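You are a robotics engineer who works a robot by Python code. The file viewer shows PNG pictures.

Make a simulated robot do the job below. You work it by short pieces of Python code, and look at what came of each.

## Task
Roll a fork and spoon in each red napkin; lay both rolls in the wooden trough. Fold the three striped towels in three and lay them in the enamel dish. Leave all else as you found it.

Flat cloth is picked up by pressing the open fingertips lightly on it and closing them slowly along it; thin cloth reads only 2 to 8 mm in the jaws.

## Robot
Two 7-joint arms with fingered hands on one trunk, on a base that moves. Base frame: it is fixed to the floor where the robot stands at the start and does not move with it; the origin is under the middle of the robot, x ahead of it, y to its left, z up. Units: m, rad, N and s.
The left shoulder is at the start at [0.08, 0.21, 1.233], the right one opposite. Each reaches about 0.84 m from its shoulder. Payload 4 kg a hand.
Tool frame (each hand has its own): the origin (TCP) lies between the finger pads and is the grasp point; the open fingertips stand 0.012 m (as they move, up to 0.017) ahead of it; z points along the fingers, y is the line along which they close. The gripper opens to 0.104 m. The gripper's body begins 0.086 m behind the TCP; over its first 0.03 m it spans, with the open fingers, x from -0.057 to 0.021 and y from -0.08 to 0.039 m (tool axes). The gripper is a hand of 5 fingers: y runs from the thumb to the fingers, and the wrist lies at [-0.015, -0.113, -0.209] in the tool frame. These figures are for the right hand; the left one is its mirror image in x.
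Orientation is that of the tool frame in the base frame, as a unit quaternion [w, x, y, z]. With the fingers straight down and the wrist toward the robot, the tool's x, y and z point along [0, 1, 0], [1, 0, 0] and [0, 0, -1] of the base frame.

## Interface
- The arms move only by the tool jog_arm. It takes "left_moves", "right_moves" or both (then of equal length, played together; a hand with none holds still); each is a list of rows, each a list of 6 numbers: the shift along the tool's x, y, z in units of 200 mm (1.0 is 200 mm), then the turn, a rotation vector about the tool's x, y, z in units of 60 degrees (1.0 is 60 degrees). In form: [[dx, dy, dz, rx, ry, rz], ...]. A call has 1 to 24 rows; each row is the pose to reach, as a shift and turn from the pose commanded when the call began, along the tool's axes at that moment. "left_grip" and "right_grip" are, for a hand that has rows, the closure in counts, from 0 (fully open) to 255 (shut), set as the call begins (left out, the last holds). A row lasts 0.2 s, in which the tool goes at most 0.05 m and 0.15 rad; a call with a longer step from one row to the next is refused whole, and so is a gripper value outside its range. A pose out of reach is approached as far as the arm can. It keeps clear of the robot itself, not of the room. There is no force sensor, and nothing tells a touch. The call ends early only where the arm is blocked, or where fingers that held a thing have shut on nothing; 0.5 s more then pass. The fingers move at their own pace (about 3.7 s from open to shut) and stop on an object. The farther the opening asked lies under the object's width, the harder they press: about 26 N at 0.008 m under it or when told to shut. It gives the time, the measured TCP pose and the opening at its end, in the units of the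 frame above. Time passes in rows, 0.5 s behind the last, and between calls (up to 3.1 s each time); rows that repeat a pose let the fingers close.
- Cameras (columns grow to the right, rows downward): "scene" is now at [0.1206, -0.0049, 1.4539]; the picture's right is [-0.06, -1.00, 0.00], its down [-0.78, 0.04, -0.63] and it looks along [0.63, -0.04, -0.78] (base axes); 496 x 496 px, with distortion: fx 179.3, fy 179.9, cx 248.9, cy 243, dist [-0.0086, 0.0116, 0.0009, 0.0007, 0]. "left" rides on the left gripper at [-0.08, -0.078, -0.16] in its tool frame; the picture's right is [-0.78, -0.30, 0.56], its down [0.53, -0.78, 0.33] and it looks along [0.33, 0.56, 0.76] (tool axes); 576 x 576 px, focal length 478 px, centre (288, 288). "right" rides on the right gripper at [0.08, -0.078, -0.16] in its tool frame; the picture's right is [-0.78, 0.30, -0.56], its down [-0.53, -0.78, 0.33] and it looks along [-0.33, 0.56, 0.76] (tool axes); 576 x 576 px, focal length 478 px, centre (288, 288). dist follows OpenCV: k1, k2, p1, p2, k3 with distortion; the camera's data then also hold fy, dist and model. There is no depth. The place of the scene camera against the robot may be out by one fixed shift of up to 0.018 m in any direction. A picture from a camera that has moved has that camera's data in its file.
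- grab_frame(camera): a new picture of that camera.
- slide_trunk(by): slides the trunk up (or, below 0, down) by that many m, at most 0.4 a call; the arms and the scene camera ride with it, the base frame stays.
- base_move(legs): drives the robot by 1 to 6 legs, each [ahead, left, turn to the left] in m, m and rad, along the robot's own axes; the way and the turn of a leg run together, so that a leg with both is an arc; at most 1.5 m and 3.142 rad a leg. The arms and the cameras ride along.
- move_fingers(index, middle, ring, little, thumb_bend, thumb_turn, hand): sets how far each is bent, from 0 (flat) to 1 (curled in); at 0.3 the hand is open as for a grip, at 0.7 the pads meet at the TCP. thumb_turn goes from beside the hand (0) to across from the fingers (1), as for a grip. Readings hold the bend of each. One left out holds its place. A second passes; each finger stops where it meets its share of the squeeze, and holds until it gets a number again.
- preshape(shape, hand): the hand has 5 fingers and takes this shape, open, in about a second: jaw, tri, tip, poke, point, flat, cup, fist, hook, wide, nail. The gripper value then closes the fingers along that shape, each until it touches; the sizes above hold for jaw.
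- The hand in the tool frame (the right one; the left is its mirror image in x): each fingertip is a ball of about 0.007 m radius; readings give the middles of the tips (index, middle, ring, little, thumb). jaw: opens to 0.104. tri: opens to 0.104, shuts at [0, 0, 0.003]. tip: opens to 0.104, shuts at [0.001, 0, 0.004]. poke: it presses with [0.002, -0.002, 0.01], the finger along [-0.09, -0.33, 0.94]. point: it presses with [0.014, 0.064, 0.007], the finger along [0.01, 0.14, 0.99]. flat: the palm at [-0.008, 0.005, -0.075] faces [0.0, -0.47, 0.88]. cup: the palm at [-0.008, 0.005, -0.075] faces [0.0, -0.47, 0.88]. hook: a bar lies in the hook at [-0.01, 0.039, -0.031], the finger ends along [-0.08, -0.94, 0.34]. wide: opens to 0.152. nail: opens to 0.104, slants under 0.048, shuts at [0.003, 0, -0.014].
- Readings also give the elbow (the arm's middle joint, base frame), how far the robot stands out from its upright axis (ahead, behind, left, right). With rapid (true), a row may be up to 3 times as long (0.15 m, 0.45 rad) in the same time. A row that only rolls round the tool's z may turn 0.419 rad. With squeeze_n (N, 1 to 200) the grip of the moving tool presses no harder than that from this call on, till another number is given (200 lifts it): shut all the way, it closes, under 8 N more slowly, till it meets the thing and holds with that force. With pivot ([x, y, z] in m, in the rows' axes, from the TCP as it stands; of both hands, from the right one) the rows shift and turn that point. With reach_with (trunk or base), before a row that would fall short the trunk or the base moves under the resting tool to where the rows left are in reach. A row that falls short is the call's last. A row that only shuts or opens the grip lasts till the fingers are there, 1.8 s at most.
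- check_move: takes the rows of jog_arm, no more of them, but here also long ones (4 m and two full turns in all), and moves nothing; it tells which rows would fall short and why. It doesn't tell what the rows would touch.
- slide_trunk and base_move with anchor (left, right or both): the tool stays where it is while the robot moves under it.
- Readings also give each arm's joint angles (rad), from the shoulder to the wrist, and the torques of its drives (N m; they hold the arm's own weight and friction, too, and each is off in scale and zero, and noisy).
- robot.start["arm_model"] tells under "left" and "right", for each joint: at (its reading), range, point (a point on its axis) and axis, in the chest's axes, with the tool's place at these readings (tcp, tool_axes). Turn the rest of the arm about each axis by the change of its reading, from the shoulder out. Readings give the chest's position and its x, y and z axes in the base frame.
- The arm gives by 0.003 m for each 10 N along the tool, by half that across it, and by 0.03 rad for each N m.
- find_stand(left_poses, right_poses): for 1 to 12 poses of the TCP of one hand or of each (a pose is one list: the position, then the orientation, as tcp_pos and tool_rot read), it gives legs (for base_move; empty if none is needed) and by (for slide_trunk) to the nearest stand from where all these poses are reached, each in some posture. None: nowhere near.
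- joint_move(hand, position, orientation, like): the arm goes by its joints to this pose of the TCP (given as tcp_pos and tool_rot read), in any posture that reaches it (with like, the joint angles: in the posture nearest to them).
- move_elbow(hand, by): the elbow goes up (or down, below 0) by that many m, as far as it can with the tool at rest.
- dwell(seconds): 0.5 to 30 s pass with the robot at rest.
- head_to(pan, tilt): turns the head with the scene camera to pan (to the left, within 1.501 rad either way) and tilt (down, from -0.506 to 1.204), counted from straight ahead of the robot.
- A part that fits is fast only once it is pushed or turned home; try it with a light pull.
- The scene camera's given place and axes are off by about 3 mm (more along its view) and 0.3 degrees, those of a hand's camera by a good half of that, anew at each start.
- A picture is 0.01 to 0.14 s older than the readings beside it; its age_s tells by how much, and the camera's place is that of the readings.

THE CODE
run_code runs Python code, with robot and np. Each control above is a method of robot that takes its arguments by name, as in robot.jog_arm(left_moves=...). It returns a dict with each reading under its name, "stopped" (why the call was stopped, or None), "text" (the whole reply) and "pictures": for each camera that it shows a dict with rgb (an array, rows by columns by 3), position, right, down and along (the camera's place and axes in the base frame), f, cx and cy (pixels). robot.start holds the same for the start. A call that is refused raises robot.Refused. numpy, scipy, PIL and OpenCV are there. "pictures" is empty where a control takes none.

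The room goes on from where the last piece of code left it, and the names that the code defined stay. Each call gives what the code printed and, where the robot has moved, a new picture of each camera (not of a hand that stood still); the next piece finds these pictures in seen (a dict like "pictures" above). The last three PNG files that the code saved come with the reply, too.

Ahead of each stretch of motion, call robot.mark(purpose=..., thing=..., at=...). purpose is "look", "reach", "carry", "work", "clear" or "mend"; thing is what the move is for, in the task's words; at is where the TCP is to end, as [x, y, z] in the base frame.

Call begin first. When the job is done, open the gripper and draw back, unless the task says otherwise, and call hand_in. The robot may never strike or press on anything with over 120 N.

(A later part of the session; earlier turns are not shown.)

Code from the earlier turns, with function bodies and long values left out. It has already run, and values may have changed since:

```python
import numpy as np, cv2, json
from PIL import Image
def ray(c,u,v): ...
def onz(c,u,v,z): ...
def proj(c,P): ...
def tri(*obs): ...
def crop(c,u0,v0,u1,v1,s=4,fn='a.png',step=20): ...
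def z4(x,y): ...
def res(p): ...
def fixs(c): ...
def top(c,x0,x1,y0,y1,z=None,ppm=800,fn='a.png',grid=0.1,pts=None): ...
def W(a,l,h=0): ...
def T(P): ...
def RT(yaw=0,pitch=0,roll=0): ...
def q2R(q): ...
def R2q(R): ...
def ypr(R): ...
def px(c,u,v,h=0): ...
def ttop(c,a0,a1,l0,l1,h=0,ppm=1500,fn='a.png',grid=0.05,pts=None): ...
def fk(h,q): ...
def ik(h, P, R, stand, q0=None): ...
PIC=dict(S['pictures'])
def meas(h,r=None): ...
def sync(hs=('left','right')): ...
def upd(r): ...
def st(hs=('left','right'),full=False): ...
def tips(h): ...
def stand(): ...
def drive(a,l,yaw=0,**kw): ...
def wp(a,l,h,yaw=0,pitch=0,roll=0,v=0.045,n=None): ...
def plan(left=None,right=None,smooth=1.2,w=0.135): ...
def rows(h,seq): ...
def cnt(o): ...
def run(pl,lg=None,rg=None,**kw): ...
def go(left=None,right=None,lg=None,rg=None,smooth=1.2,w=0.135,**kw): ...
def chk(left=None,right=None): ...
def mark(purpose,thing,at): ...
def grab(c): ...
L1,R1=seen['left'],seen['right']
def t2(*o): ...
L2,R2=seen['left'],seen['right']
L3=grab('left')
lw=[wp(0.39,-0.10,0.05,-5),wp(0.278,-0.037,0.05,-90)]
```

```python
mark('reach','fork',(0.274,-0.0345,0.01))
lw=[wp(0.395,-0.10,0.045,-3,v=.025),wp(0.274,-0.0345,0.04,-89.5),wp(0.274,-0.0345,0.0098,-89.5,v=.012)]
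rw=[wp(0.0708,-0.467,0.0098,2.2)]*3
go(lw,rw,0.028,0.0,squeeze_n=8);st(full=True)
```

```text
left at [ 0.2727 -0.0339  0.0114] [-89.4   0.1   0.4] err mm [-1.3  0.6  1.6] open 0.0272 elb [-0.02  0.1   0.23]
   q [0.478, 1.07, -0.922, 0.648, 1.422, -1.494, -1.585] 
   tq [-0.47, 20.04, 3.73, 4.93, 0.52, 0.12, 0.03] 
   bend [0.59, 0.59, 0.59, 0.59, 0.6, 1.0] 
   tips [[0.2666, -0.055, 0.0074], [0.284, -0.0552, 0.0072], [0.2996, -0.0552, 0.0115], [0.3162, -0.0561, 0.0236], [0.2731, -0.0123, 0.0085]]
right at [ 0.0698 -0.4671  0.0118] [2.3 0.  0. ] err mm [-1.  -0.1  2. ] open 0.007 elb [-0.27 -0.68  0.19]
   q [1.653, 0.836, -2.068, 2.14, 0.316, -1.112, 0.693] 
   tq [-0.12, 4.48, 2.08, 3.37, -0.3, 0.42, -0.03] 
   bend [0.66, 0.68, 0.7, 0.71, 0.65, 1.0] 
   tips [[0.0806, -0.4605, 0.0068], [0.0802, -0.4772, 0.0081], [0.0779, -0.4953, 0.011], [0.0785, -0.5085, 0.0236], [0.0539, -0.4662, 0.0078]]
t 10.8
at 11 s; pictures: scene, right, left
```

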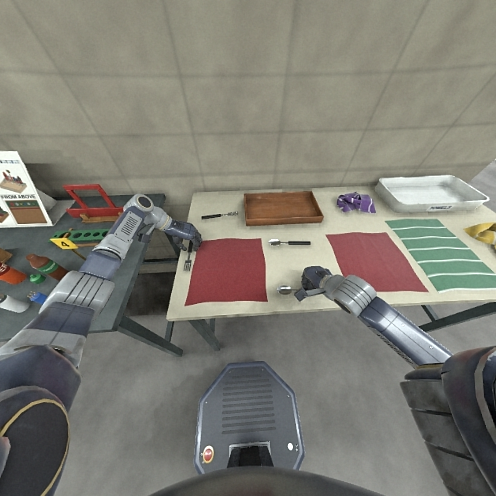

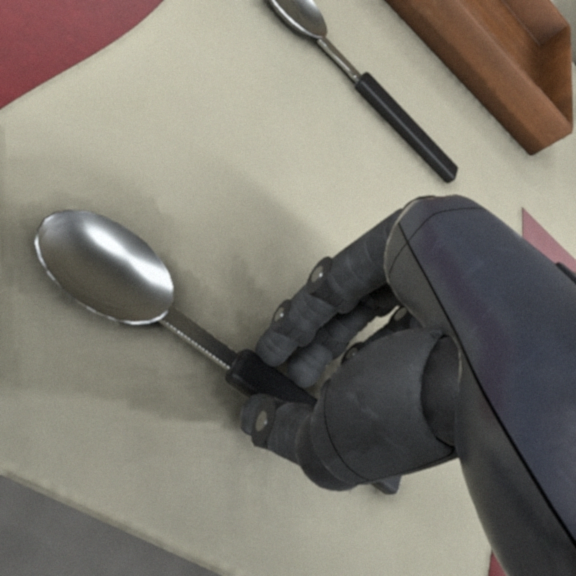

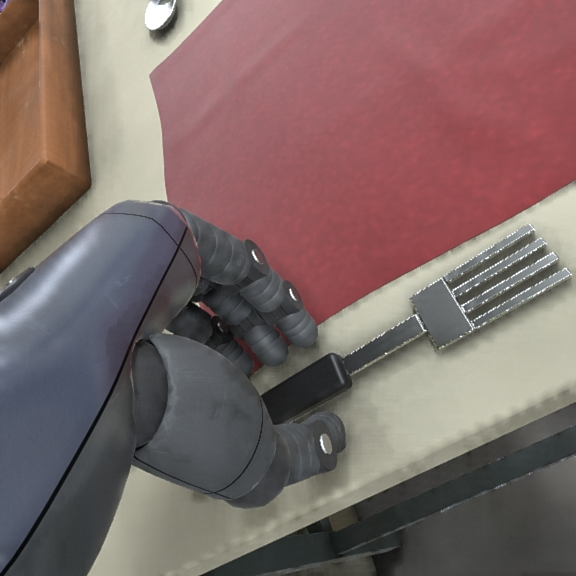

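```python
mark('carry','spoon',(0.108,-0.186,0.013))
rw=[wp(0.0708,-0.467,0.03,2.2,v=.012),wp(0.08,-0.42,0.05,2),wp(0.108,-0.20,0.045,0),wp(0.108,-0.186,0.03,0,v=.02),wp(0.108,-0.186,0.0135,0,v=.01)]
lw=[wp(0.274,-0.0345,0.0102,-89.5)]*5
go(lw,rw,0.0,None);st(full=True)
```

```text
left at [ 0.2728 -0.0337  0.0115] [-89.4  -0.    0.3] err mm [-1.2  0.8  1.3] open 0.0092 elb [-0.02  0.1   0.23]
   q [0.478, 1.068, -0.923, 0.649, 1.422, -1.492, -1.583] 
   tq [-0.27, 20.23, 3.33, 4.63, 0.49, -0.05, 0.05] 
   bend [0.66, 0.66, 0.69, 0.7, 0.66, 1.0] 
   tips [[0.2664, -0.0466, 0.0068], [0.284, -0.0445, 0.0068], [0.2997, -0.0429, 0.0115], [0.3161, -0.0419, 0.0242], [0.2715, -0.0189, 0.009]]
right at [ 0.1068 -0.1847  0.017 ] [ 0.3 -0.1  0.1] err mm [-1.2  1.3  3.5] open 0.0085 elb [-0.06 -0.49  0.14]
   q [0.079, 0.656, -1.314, 1.67, 0.021, -1.621, 1.25] 
   tq [0.75, 5.77, 2.08, 3.39, -0.18, 0.11, -0.1] 
   bend [0.7, 0.68, 0.71, 0.71, 0.65, 1.0] 
   tips [[0.1145, -0.1783, 0.0132], [0.1172, -0.1948, 0.0135], [0.112, -0.212, 0.0174], [0.1135, -0.2264, 0.0295], [0.0953, -0.1841, 0.0155]]
t 13.5
at 14 s; pictures: scene, right, left
```

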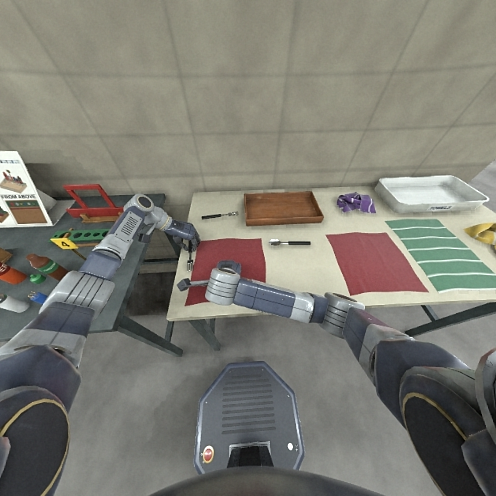

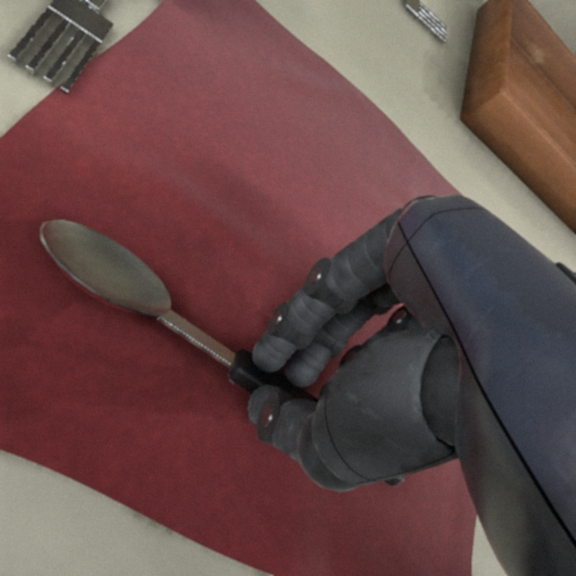

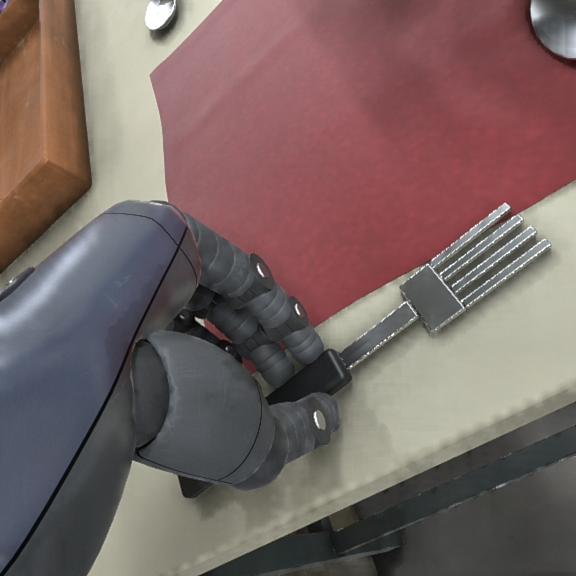

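```python
mark('carry','fork',(0.135,-0.195,0.045))
rw=[wp(0.108,-0.186,0.0155,0,n=3),wp(0.108,-0.19,0.05,0,v=.02),wp(0.07,-0.44,0.08,0),wp(0.065,-0.45,0.08,0)]
lw=[wp(0.274,-0.0345,0.012,-89.5),wp(0.274,-0.0345,0.045,-89.5,v=.012),wp(0.18,-0.13,0.055,-25),wp(0.135,-0.195,0.04,-5)]
chk(lw,rw)
go(lw,rw,None,0.032);st(full=True)
```

```text
18 rows: every row is in reach
left fingertips at the last pose, as now bent (base frame): [[0.629, 0.147, 0.888], [0.626, 0.164, 0.888], [0.624, 0.179, 0.892], [0.623, 0.195, 0.904], [0.601, 0.151, 0.889]]
right fingertips at the last pose, as now bent (base frame): [[0.582, -0.102, 0.927], [0.586, -0.118, 0.927], [0.583, -0.135, 0.931], [0.586, -0.15, 0.943], [0.563, -0.11, 0.929]]
left at [ 0.1343 -0.1959  0.0406] [-4.6 -0.   0.2] err mm [-0.7 -0.9  0.6] open 0.0085 elb [-0.14  0.04  0.11]
   q [0.482, 0.449, -1.215, 1.88, 0.005, -1.532, 0.728] 
   tq [0.27, 10.04, 3.54, 6.82, -0.37, 0.6, -0.02] 
   bend [0.66, 0.66, 0.7, 0.7, 0.67, 1.0] 
   tips [[0.1465, -0.2035, 0.0359], [0.1472, -0.1874, 0.0345], [0.1429, -0.1691, 0.0403], [0.1465, -0.1536, 0.0531], [0.1207, -0.1946, 0.0375]]
right at [ 0.0644 -0.4503  0.0801] [0.3 0.1 0.1] err mm [-0.6 -0.3  0.1] open 0.034 elb [-0.25 -0.65  0.16]
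   q [1.518, 0.702, -1.787, 2.299, 0.365, -1.47, 0.628] 
   tq [-0.26, 4.47, 2.57, 4.1, -0.53, 0.73, 0.05] 
   bend [0.58, 0.58, 0.58, 0.58, 0.57, 1.0] 
   tips [[0.0894, -0.4438, 0.0778], [0.0875, -0.4615, 0.0767], [0.089, -0.4785, 0.0806], [0.0897, -0.4934, 0.0926], [0.0408, -0.4496, 0.0767]]
t 18.4
at 18 s; pictures: scene, right, left
```

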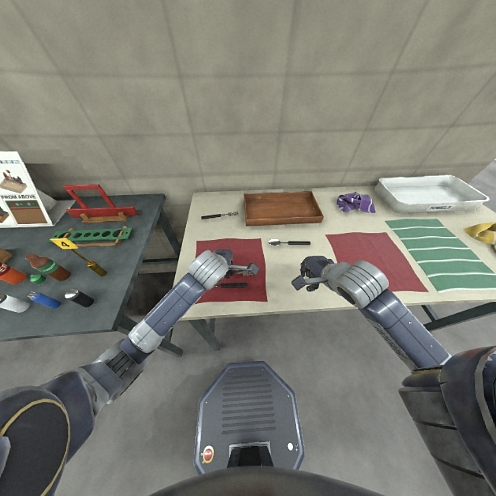

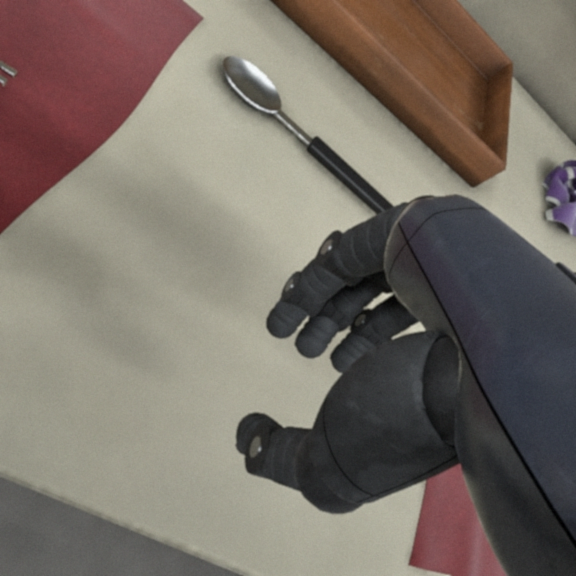

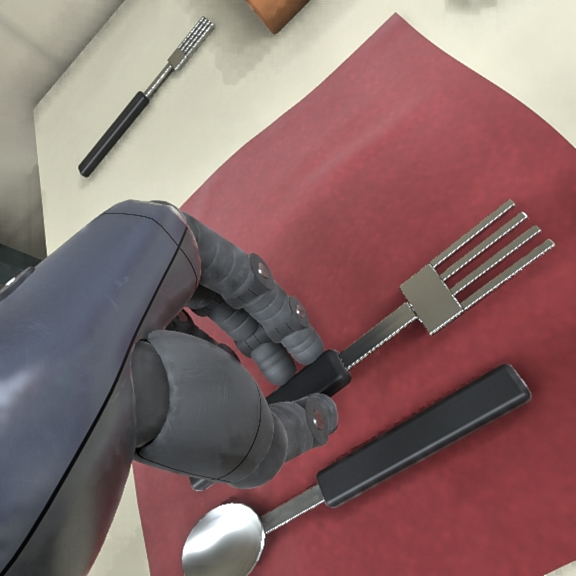

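```python
c=seen['left']
print('spoon handle',px(c,322,490,.011),px(c,518,380,.011))
print('fork',px(c,345,362,.035),px(c,533,222,.033),px(c,197,484,.035))
_=ttop(c,0.0,.35,-.38,-0.02,h=0.002,ppm=2500,grid=.02,fn='a.png')
```

```text
spoon handle [ 0.1007 -0.1711  0.011 ] [ 0.0972 -0.2621  0.011 ]
fork [ 0.1311 -0.2145  0.035 ] [ 0.1343 -0.2996  0.033 ] [ 0.1244 -0.1277  0.035 ]
at 18 s; pictures: a.png
```

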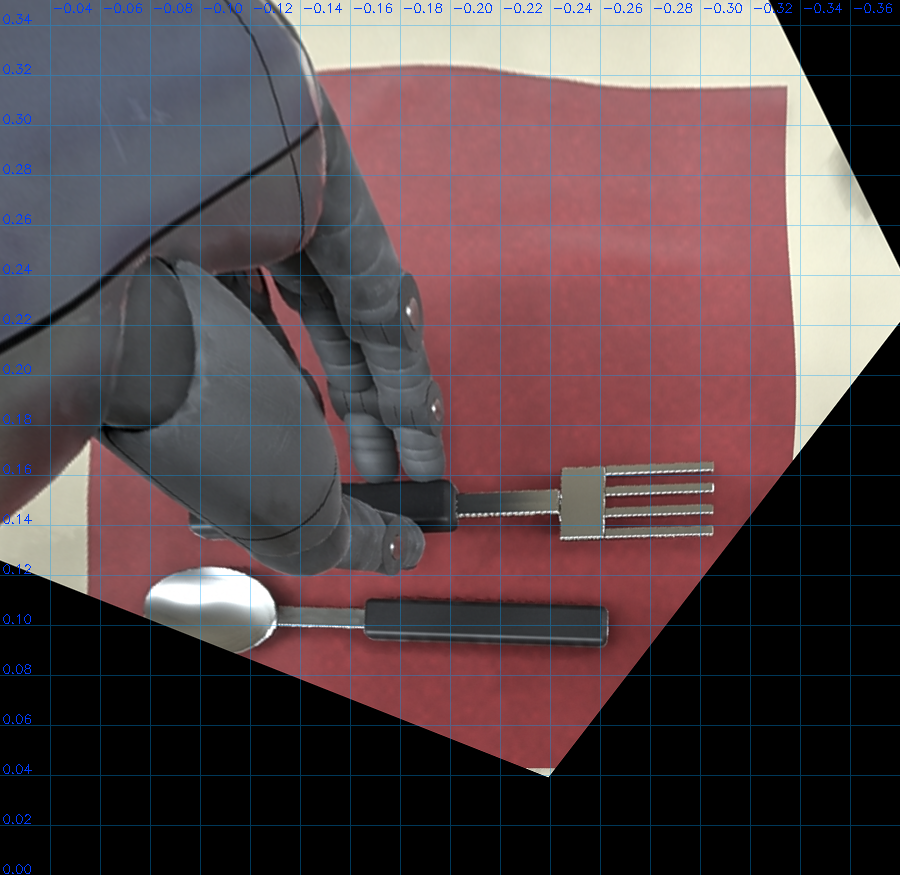

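```python
mark('carry','fork',(0.125,-0.2,0.0215))
go([wp(0.125,-0.2,0.03,-10.5,v=.012),wp(0.125,-0.2,0.0215,-10.5,v=.008)])
mark('reach','red napkin',(0.066,-0.075,0.05))
lw=[wp(0.125,-0.2,0.0225,-10.5,n=3),wp(0.125,-0.195,0.055,-9,v=.02),wp(0.07,-0.075,0.06,0),wp(0.066,-0.073,0.05,0,-1.5,n=3)]
rw=[wp(0.065,-0.445,0.08,0),wp(0.065,-0.43,0.08,0),wp(0.066,-0.34,0.065,0),wp(0.066,-0.314,0.05,0,-1.5)]
chk(lw,rw)
go(lw,rw,0.036,0.036);st()
```

```text
12 rows: every row is in reach
left fingertips at the last pose, as now bent (base frame): [[0.546, 0.261, 0.898], [0.544, 0.277, 0.897], [0.536, 0.294, 0.902], [0.536, 0.309, 0.914], [0.519, 0.264, 0.898]]
right fingertips at the last pose, as now bent (base frame): [[0.583, 0.035, 0.899], [0.584, 0.018, 0.898], [0.587, 0.001, 0.902], [0.59, -0.014, 0.914], [0.536, 0.023, 0.898]]
left at [ 0.0651 -0.0735  0.0508] [ 0.1 -1.3 -0.1] err mm [-0.9 -0.5  0.8] open 0.0355 elb [-0.3  -0.11  0.1 ]
right at [ 0.0645 -0.314   0.0506] [ 0.1 -1.3 -0.2] err mm [-1.5  0.   0.6] open 0.037 elb [-0.17 -0.57  0.11]
t 23.4
at 23 s; pictures: scene, right, left
```

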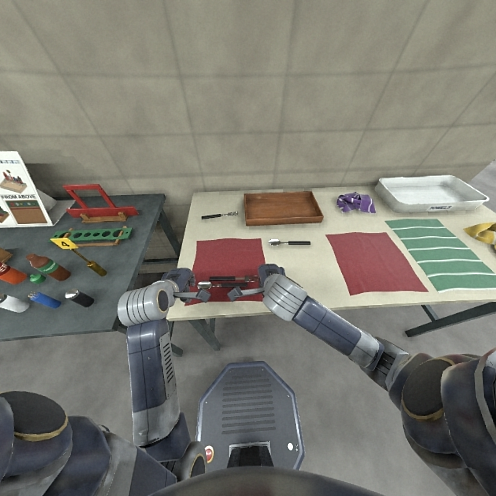

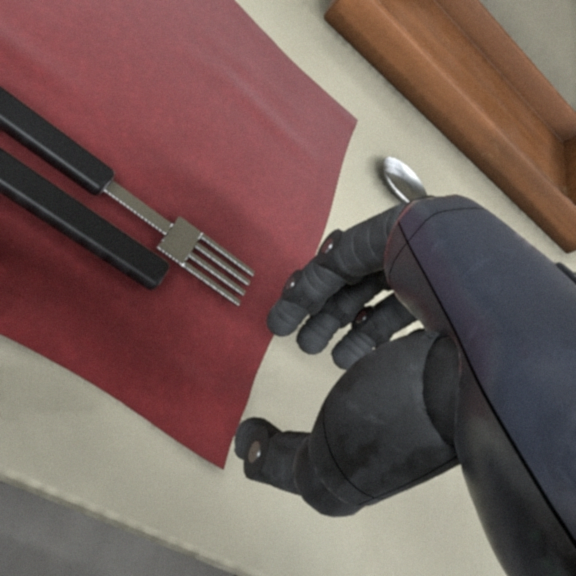

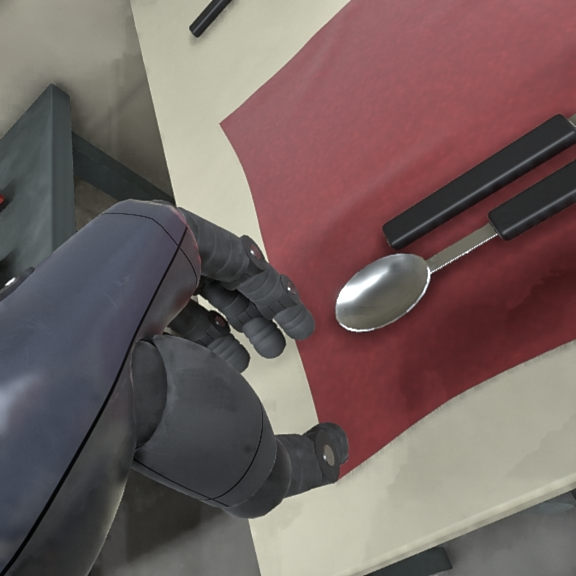

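```python
def both(a0,a1,l0,l1,h=0.002,ppm=2500,grid=.02,fn='a.png',cams=('left','right'),pts=None):
    ims=[ttop(fixs(PIC[c]) if c=='scene' else PIC[c],a0,a1,l0,l1,h,ppm,None,grid,pts) for c in cams]
    Image.fromarray(np.vstack(ims)).save(fn)
both(0,.17,-.38,0,ppm=3200,pts=list(tips('left'))+list(tips('right')))
```

```text
at 23 s; pictures: a.png
```

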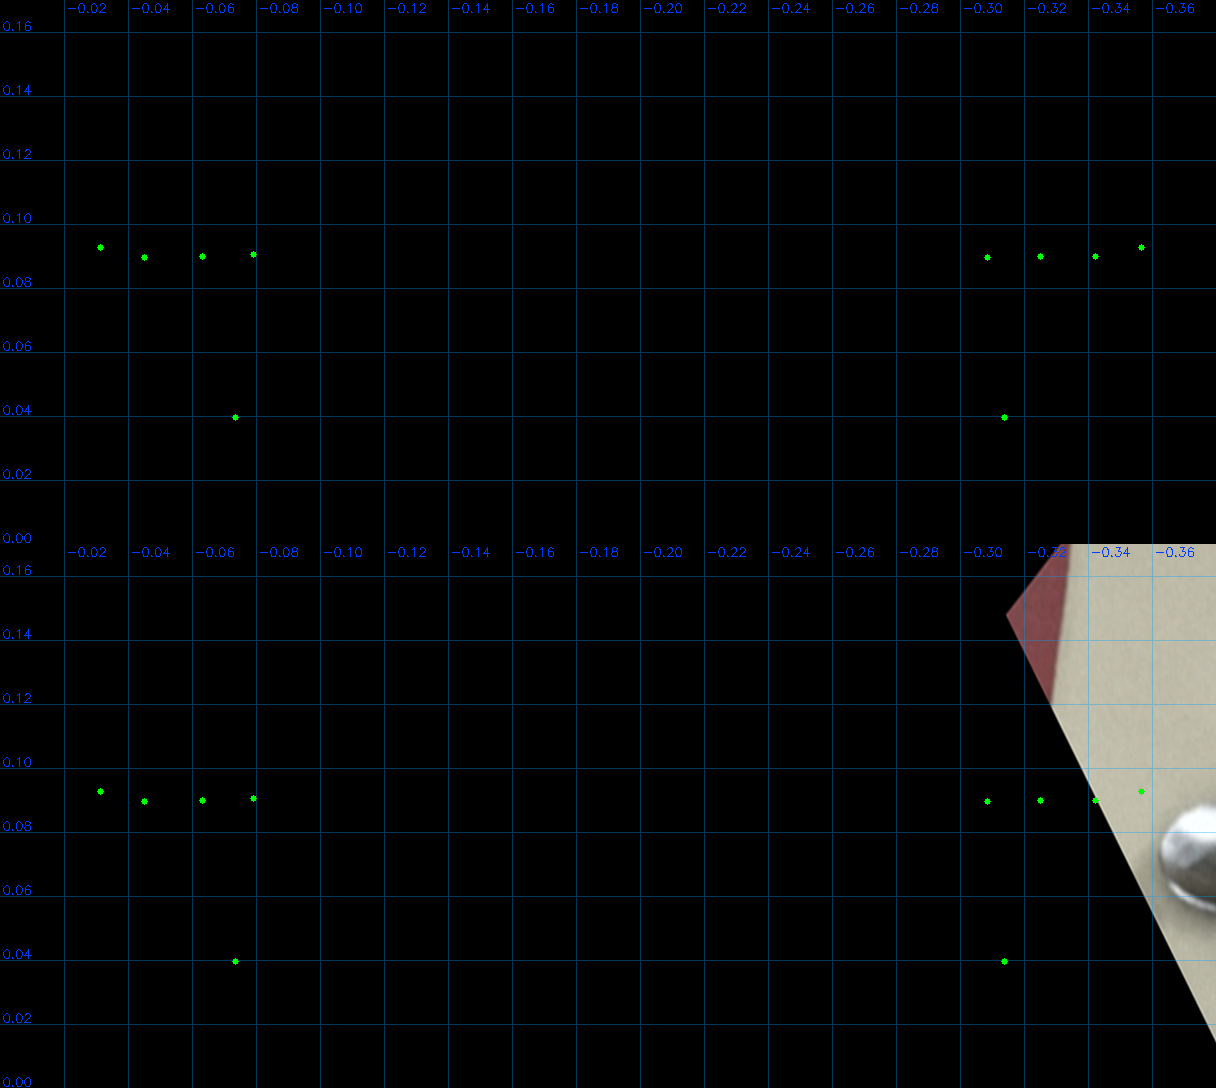

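```python
def both(a0,a1,l0,l1,h=0.002,ppm=2500,grid=.02,fn='a.png',cams=('left','right'),pts=None,hs=False):
    ims=[ttop(grab(c),a0,a1,l0,l1,h,ppm,None,grid,pts) for c in cams]
    Image.fromarray(np.hstack(ims) if hs else np.vstack(ims)).save(fn)
both(0,.17,-.38,0,ppm=3200,pts=list(tips('left'))+list(tips('right')))
```

```text
at 23 s; pictures: a.png
```

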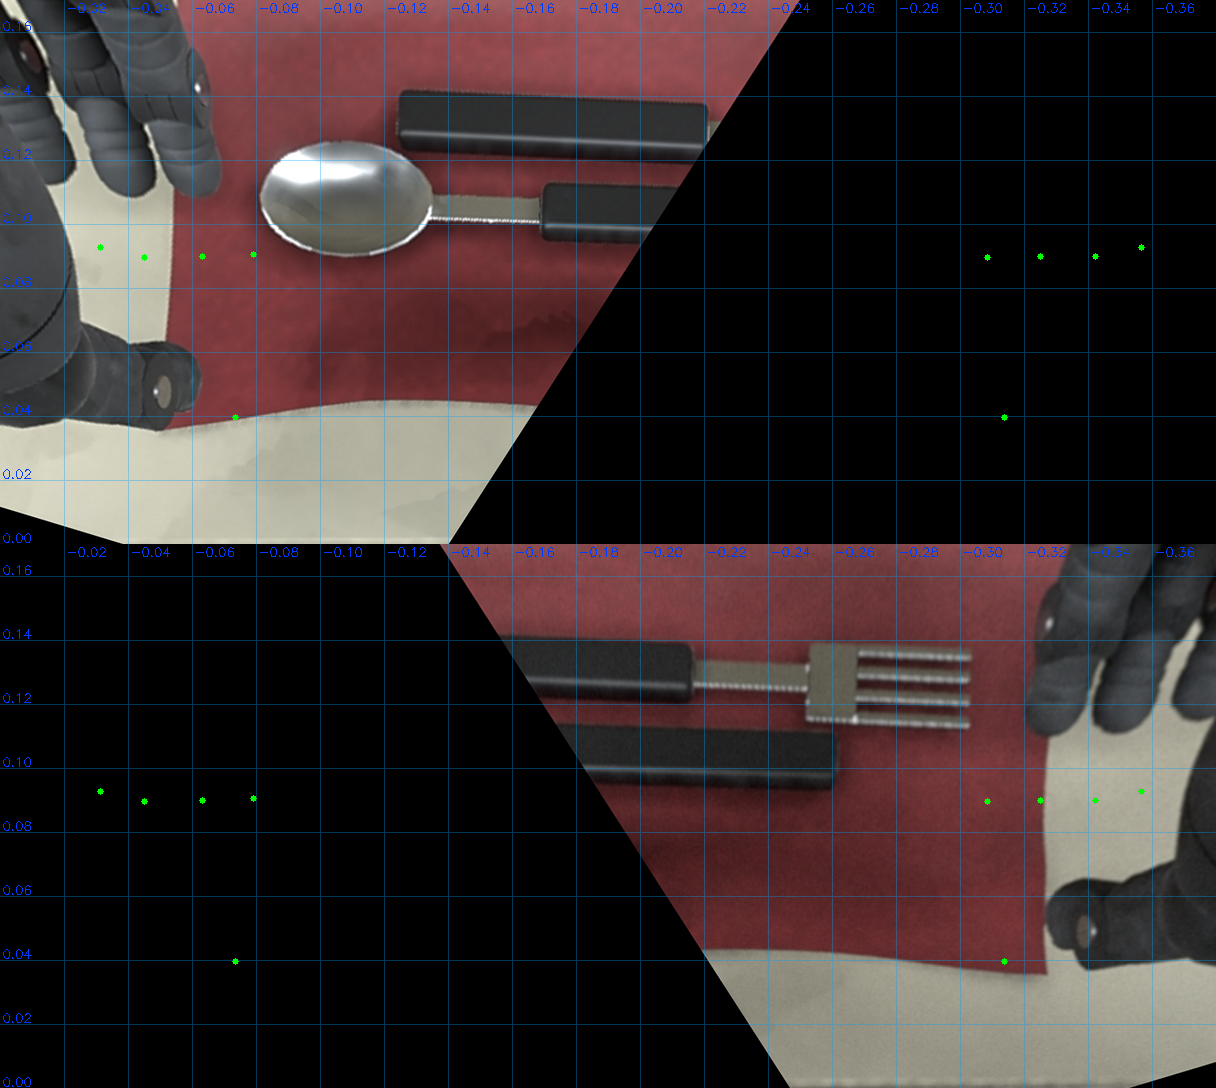

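```python
mark('reach','red napkin',(0.071,-0.068,0.01))
go([wp(0.072,-0.068,0.025,0,-1.5,v=.02),wp(0.072,-0.068,0.0095,0,-1.5,v=.008)],[wp(0.070,-0.308,0.025,0,-1.5,v=.02),wp(0.070,-0.308,0.0095,0,-1.5,v=.008)]);st(full=True)
mark('work','red napkin',(0.085,-0.068,0.01))
go([wp(0.086,-0.068,0.0095,0,-1.5,n=7)],[wp(0.084,-0.308,0.0095,0,-1.5,n=7)],0,0,squeeze_n=20);st(full=True)
```

```text
left at [ 0.07   -0.0685  0.0115] [ 0.1 -1.3 -0.1] err mm [-2.  -0.5  2. ] open 0.0357 elb [-0.32 -0.13  0.11]
   q [1.012, -0.396, -0.892, 2.149, -0.152, -1.23, -0.262] 
   tq [0.18, -1.34, -1.4, 6.0, 0.06, 0.4, 0.06] 
   bend [0.56, 0.56, 0.56, 0.56, 0.56, 1.0] 
   tips [[0.0955, -0.074, 0.0084], [0.0948, -0.0581, 0.0081], [0.0946, -0.0402, 0.0117], [0.0978, -0.0262, 0.0245], [0.0447, -0.0683, 0.0076]]
right at [ 0.0682 -0.3086  0.0113] [ 0.1 -1.3 -0.2] err mm [-1.8 -0.6  1.8] open 0.0375 elb [-0.18 -0.57  0.11]
   q [0.979, 0.445, -1.88, 2.04, -0.134, -1.515, 0.995] 
   tq [-0.12, 2.5, 1.91, 4.0, -0.43, 0.35, -0.07] 
   bend [0.57, 0.56, 0.56, 0.56, 0.55, 1.0] 
   tips [[0.0933, -0.303, 0.0092], [0.0936, -0.3196, 0.008], [0.0937, -0.3368, 0.0124], [0.0965, -0.3513, 0.0248], [0.0425, -0.3084, 0.0092]]
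t 24.9
left at [ 0.0839 -0.0684  0.011 ] [ 0.1 -1.1  0.1] err mm [-2.1 -0.4  1.5] open 0.0 elb [-0.3  -0.11  0.1 ]
   q [1.04, -0.321, -0.955, 2.108, -0.147, -1.251, -0.201] 
   tq [0.1, -0.27, -1.56, 7.28, 0.14, 0.74, 0.07] 
   bend [0.71, 0.72, 0.72, 0.72, 0.7, 1.0] 
   tips [[0.0853, -0.0754, 0.0069], [0.0814, -0.0562, 0.0084], [0.0828, -0.041, 0.0107], [0.0856, -0.0261, 0.0244], [0.0839, -0.0667, 0.0091]]
right at [ 0.0823 -0.3077  0.012 ] [ 0.1 -1.4  0. ] err mm [-1.7  0.3  2.5] open 0.0 elb [-0.17 -0.57  0.11]
   q [0.916, 0.452, -1.792, 2.005, -0.108, -1.499, 0.974] 
   tq [-0.04, 3.54, 1.96, 3.86, -0.48, 0.33, -0.02] 
   bend [0.66, 0.71, 0.72, 0.72, 0.7, 1.0] 
   tips [[0.0889, -0.3006, 0.0067], [0.0843, -0.3189, 0.0072], [0.0826, -0.336, 0.012], [0.0835, -0.3501, 0.0242], [0.0784, -0.307, 0.0076]]
t 29.1
at 30 s; pictures: scene, right, left
```

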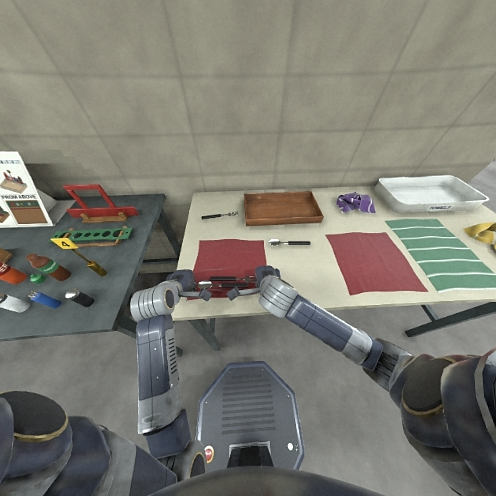

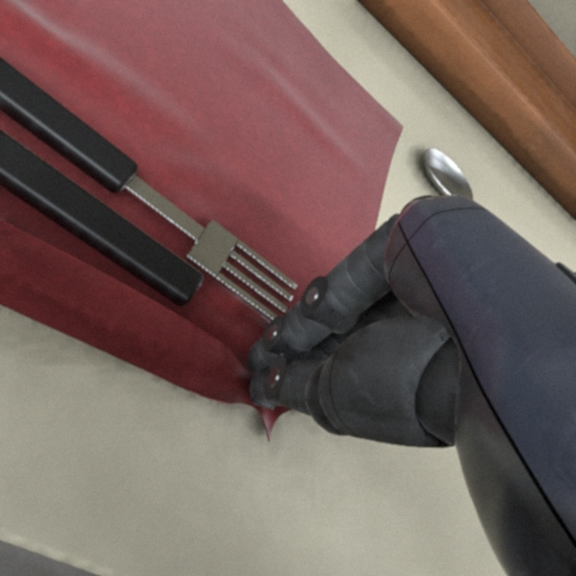

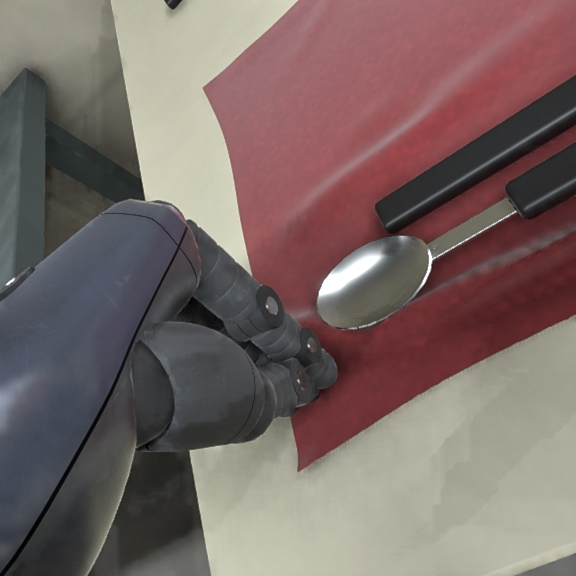

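```python
crop(seen['left'],200,240,460,500,4,'b.png');crop(seen['right'],140,240,400,480,4,'c.png')
both(0,.17,-.38,0,ppm=3200,pts=list(tips('left'))+list(tips('right')))
```

```text
at 32 s; pictures: b.png, c.png, a.png
```

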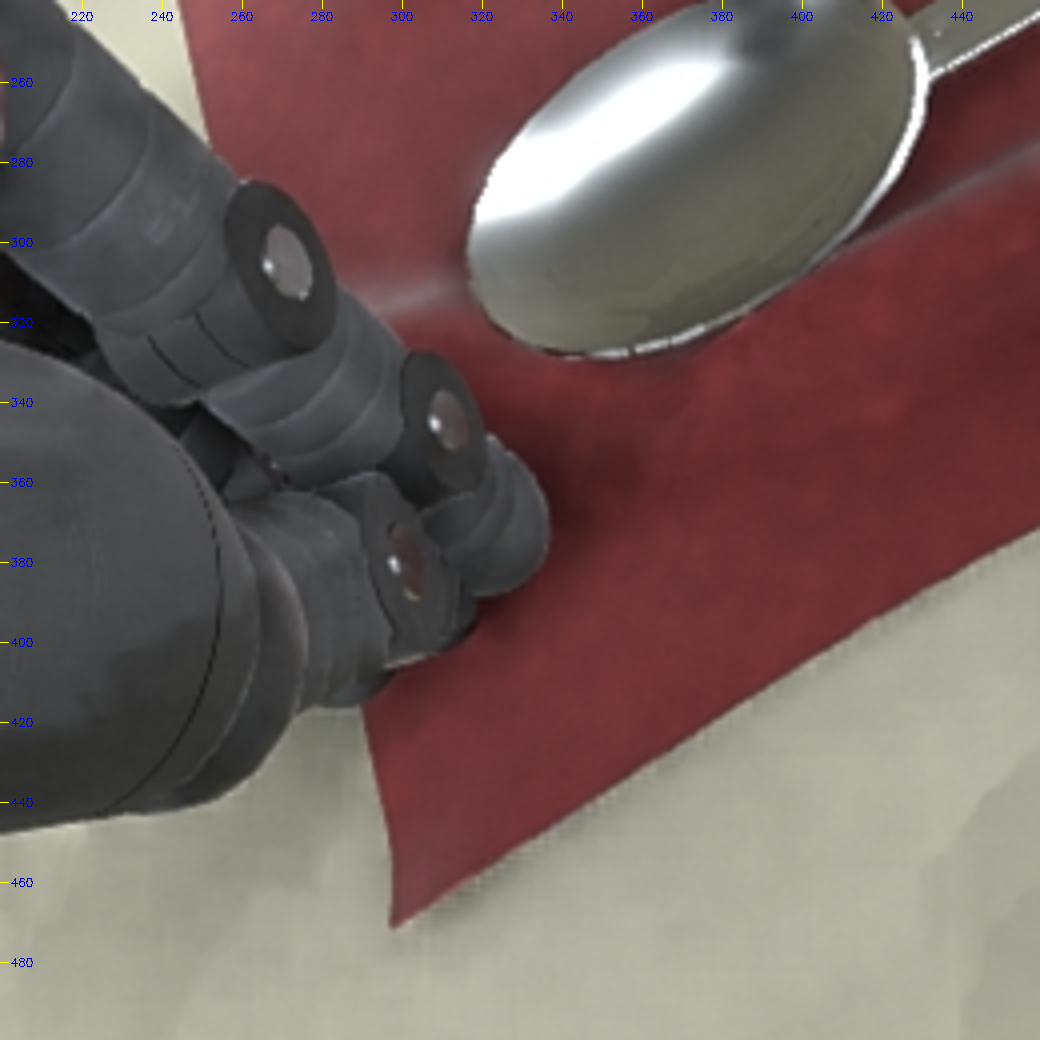

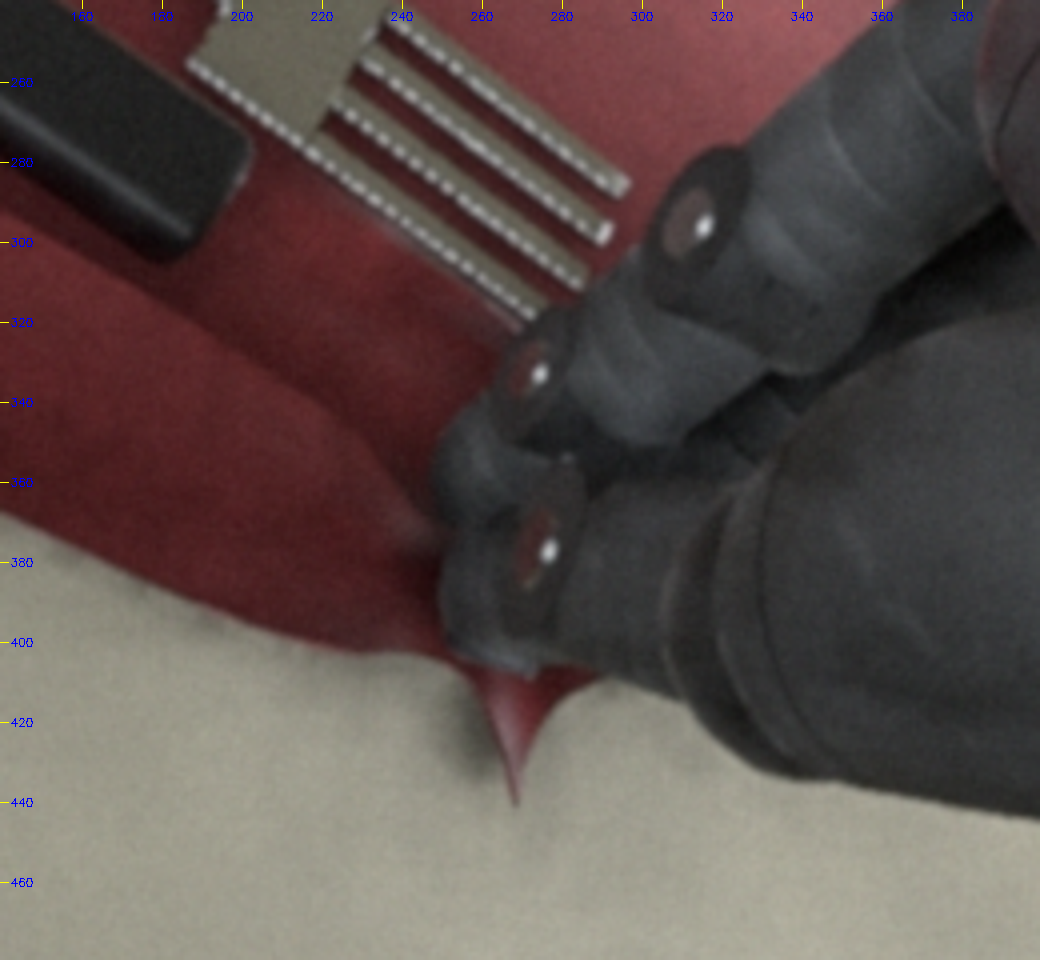

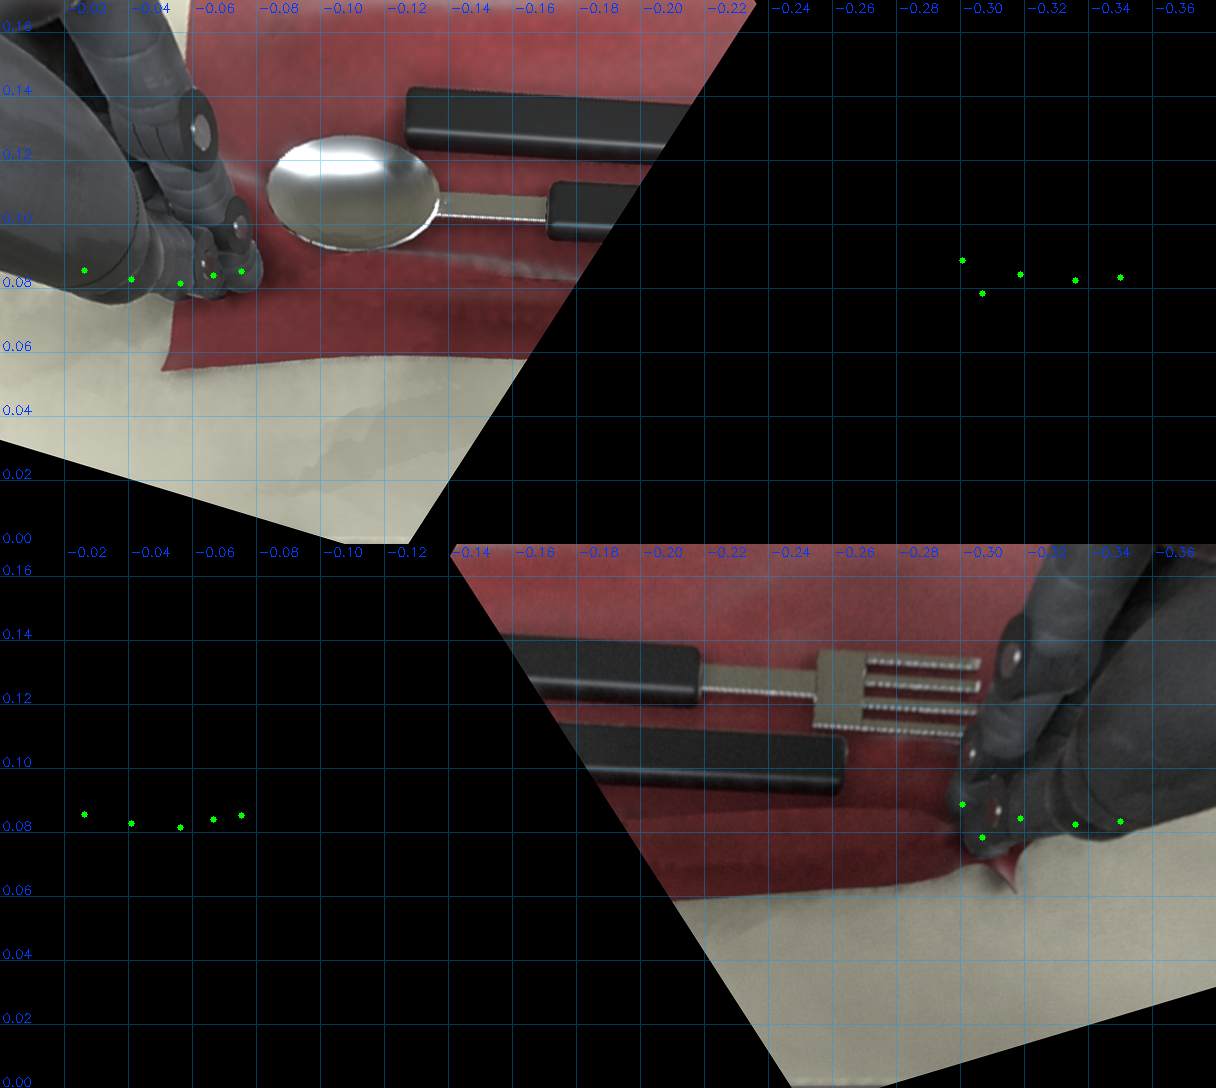

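```python
mark('work','red napkin',(0.088,-0.068,0.035))
go([wp(0.086,-0.068,0.035,0,0,v=.008)],[wp(0.084,-0.308,0.035,0,0,v=.008)]);st(full=True)
```

```text
left at [ 0.085  -0.068   0.0356] [0.1 0.2 0.2] err mm [-1.   0.   0.6] open 0.0 elb [-0.28 -0.08  0.09]
   q [1.107, -0.199, -1.101, 2.152, -0.14, -1.412, -0.096] 
   tq [-0.01, 1.03, -1.24, 7.88, 0.06, 0.74, 0.13] 
   bend [0.69, 0.71, 0.71, 0.71, 0.7, 1.0] 
   tips [[0.088, -0.0752, 0.0314], [0.0877, -0.0564, 0.0319], [0.0877, -0.0408, 0.0361], [0.0903, -0.0263, 0.0493], [0.0803, -0.066, 0.0336]]
right at [ 0.0826 -0.3081  0.0355] [ 0.1 -0.2 -0. ] err mm [-1.4 -0.1  0.5] open 0.0 elb [-0.16 -0.56  0.11]
   q [0.806, 0.459, -1.641, 2.049, -0.052, -1.597, 0.925] 
   tq [-0.58, 4.54, 2.29, 4.77, -0.66, 0.45, 0.0] 
   bend [0.66, 0.71, 0.72, 0.72, 0.7, 1.0] 
   tips [[0.089, -0.301, 0.03], [0.0844, -0.3193, 0.0307], [0.0828, -0.3364, 0.0355], [0.084, -0.3505, 0.0477], [0.0786, -0.3074, 0.0312]]
t 34.2
at 34 s; pictures: scene, right, left
```

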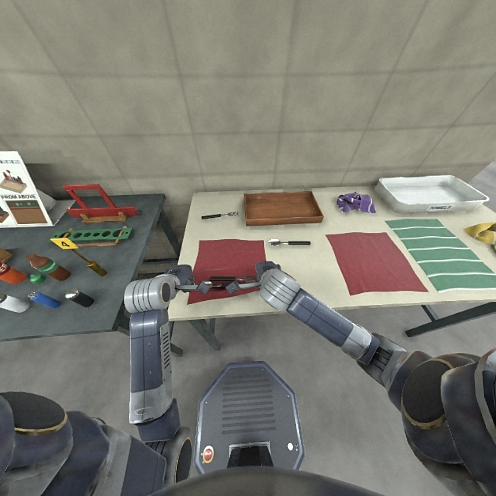

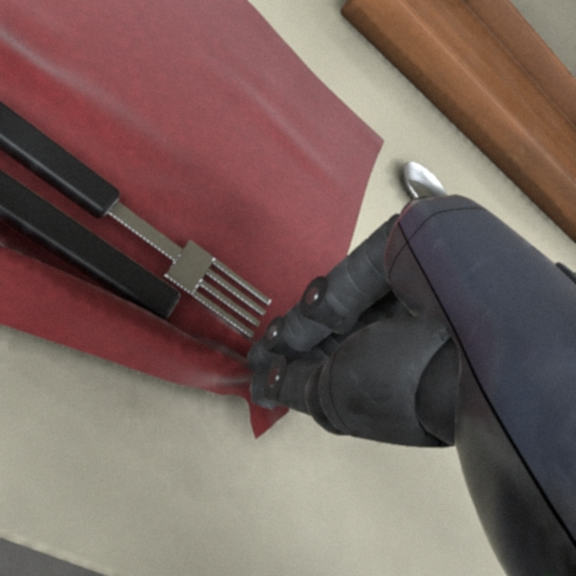

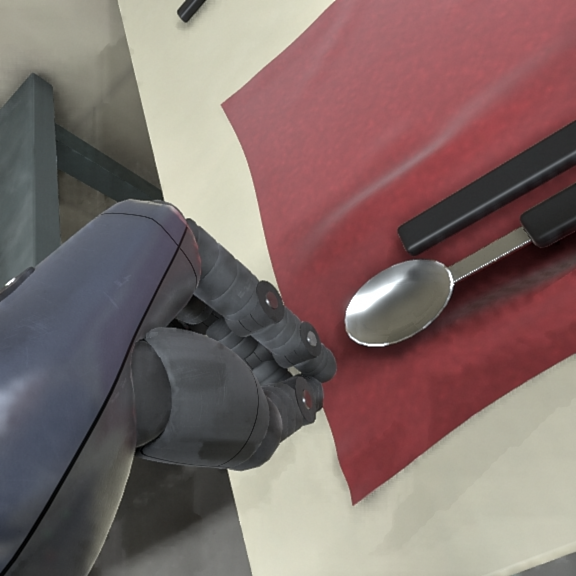

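```python
c=seen['left'];print(px(c,353,505,.002),px(c,470,418,.002))
_=ttop(c,0,.17,-.2,0,h=.002,ppm=4000,grid=.02,fn='a.png');crop(seen['right'],140,240,400,480,4,'c.png')
```

```text
[ 0.0397 -0.0553  0.002 ] [ 0.0499 -0.1146  0.002 ]
at 34 s; pictures: a.png, c.png
```

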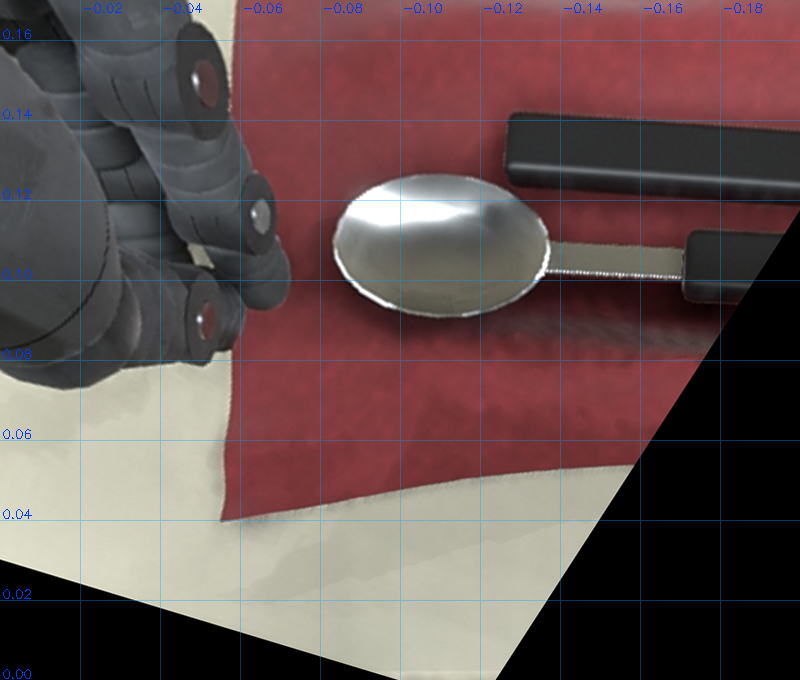

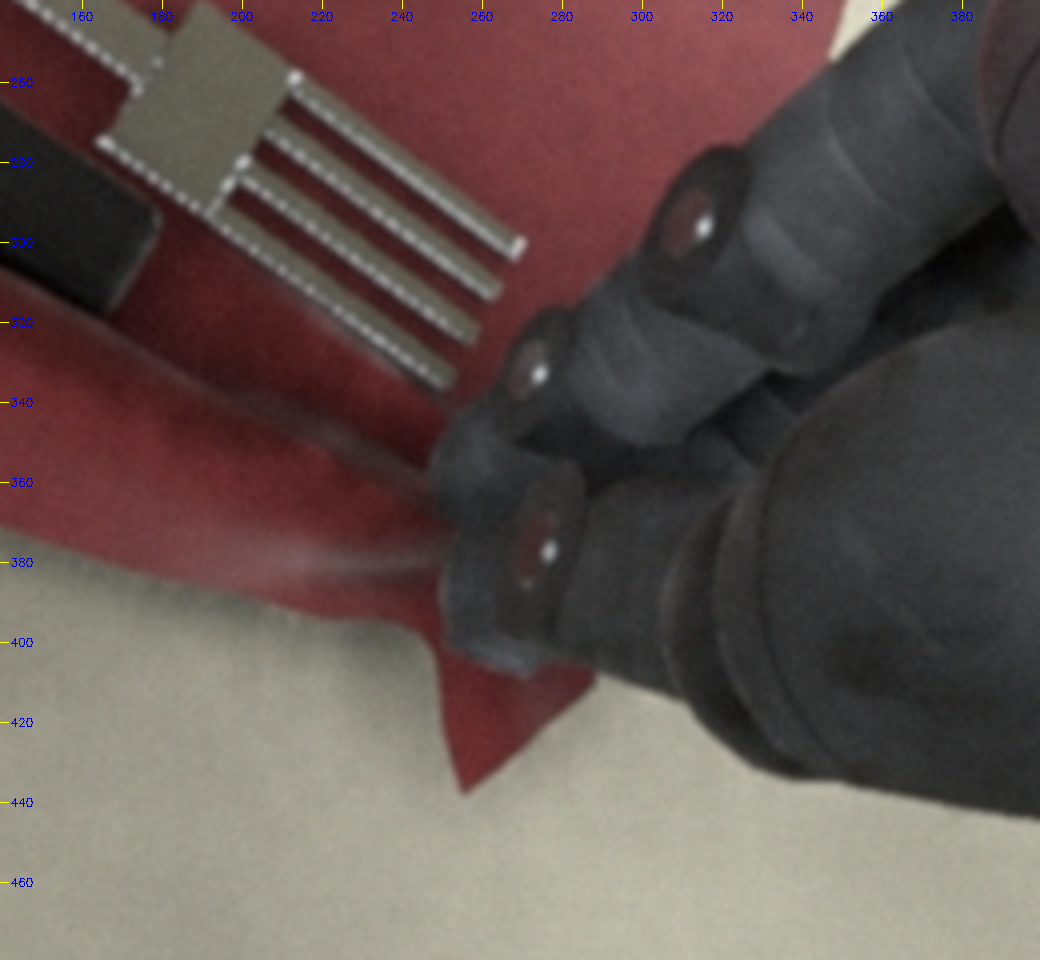

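```python
mark('mend','red napkin',(0.075,-0.072,0.008))
go([wp(0.076,-0.072,0.028,0,-0.5,n=6),wp(0.076,-0.072,0.0075,0,-0.5,v=.007)],lg=0.036);st(('left',),full=True)
go([wp(0.081,-0.072,0.0075,0,-0.5,n=7)],lg=0);st(('left',),full=True)
crop(grab('left'),200,240,460,500,4,'b.png')
```

```text
left at [ 0.0747 -0.0722  0.0113] [ 0.1 -0.4  0.2] err mm [-1.3 -0.2  3.8] open 0.0355 elb [-0.31 -0.12  0.1 ]
   q [1.031, -0.358, -0.948, 2.129, -0.171, -1.258, -0.215] 
   tq [0.09, -1.58, -1.42, 4.09, -0.06, 0.15, 0.04] 
   bend [0.56, 0.56, 0.56, 0.56, 0.56, 1.0] 
   tips [[0.0994, -0.0781, 0.0078], [0.0998, -0.0609, 0.0077], [0.1013, -0.0441, 0.011], [0.1015, -0.0293, 0.0234], [0.0492, -0.072, 0.0086]]
t 37.1
left at [ 0.0797 -0.0726  0.0109] [-0.1 -0.6  0.2] err mm [-1.3 -0.6  3.4] open 0.0 elb [-0.31 -0.12  0.1 ]
   q [1.04, -0.333, -0.969, 2.115, -0.166, -1.262, -0.195] 
   tq [0.62, -0.91, -0.71, 4.93, -0.04, 0.37, 0.01] 
   bend [0.7, 0.72, 0.72, 0.72, 0.7, 1.0] 
   tips [[0.0814, -0.0786, 0.0057], [0.079, -0.0607, 0.0079], [0.0801, -0.0448, 0.011], [0.0802, -0.0296, 0.0235], [0.0759, -0.0717, 0.0092]]
t 41.0
at 41 s; pictures: scene, left, b.png
```

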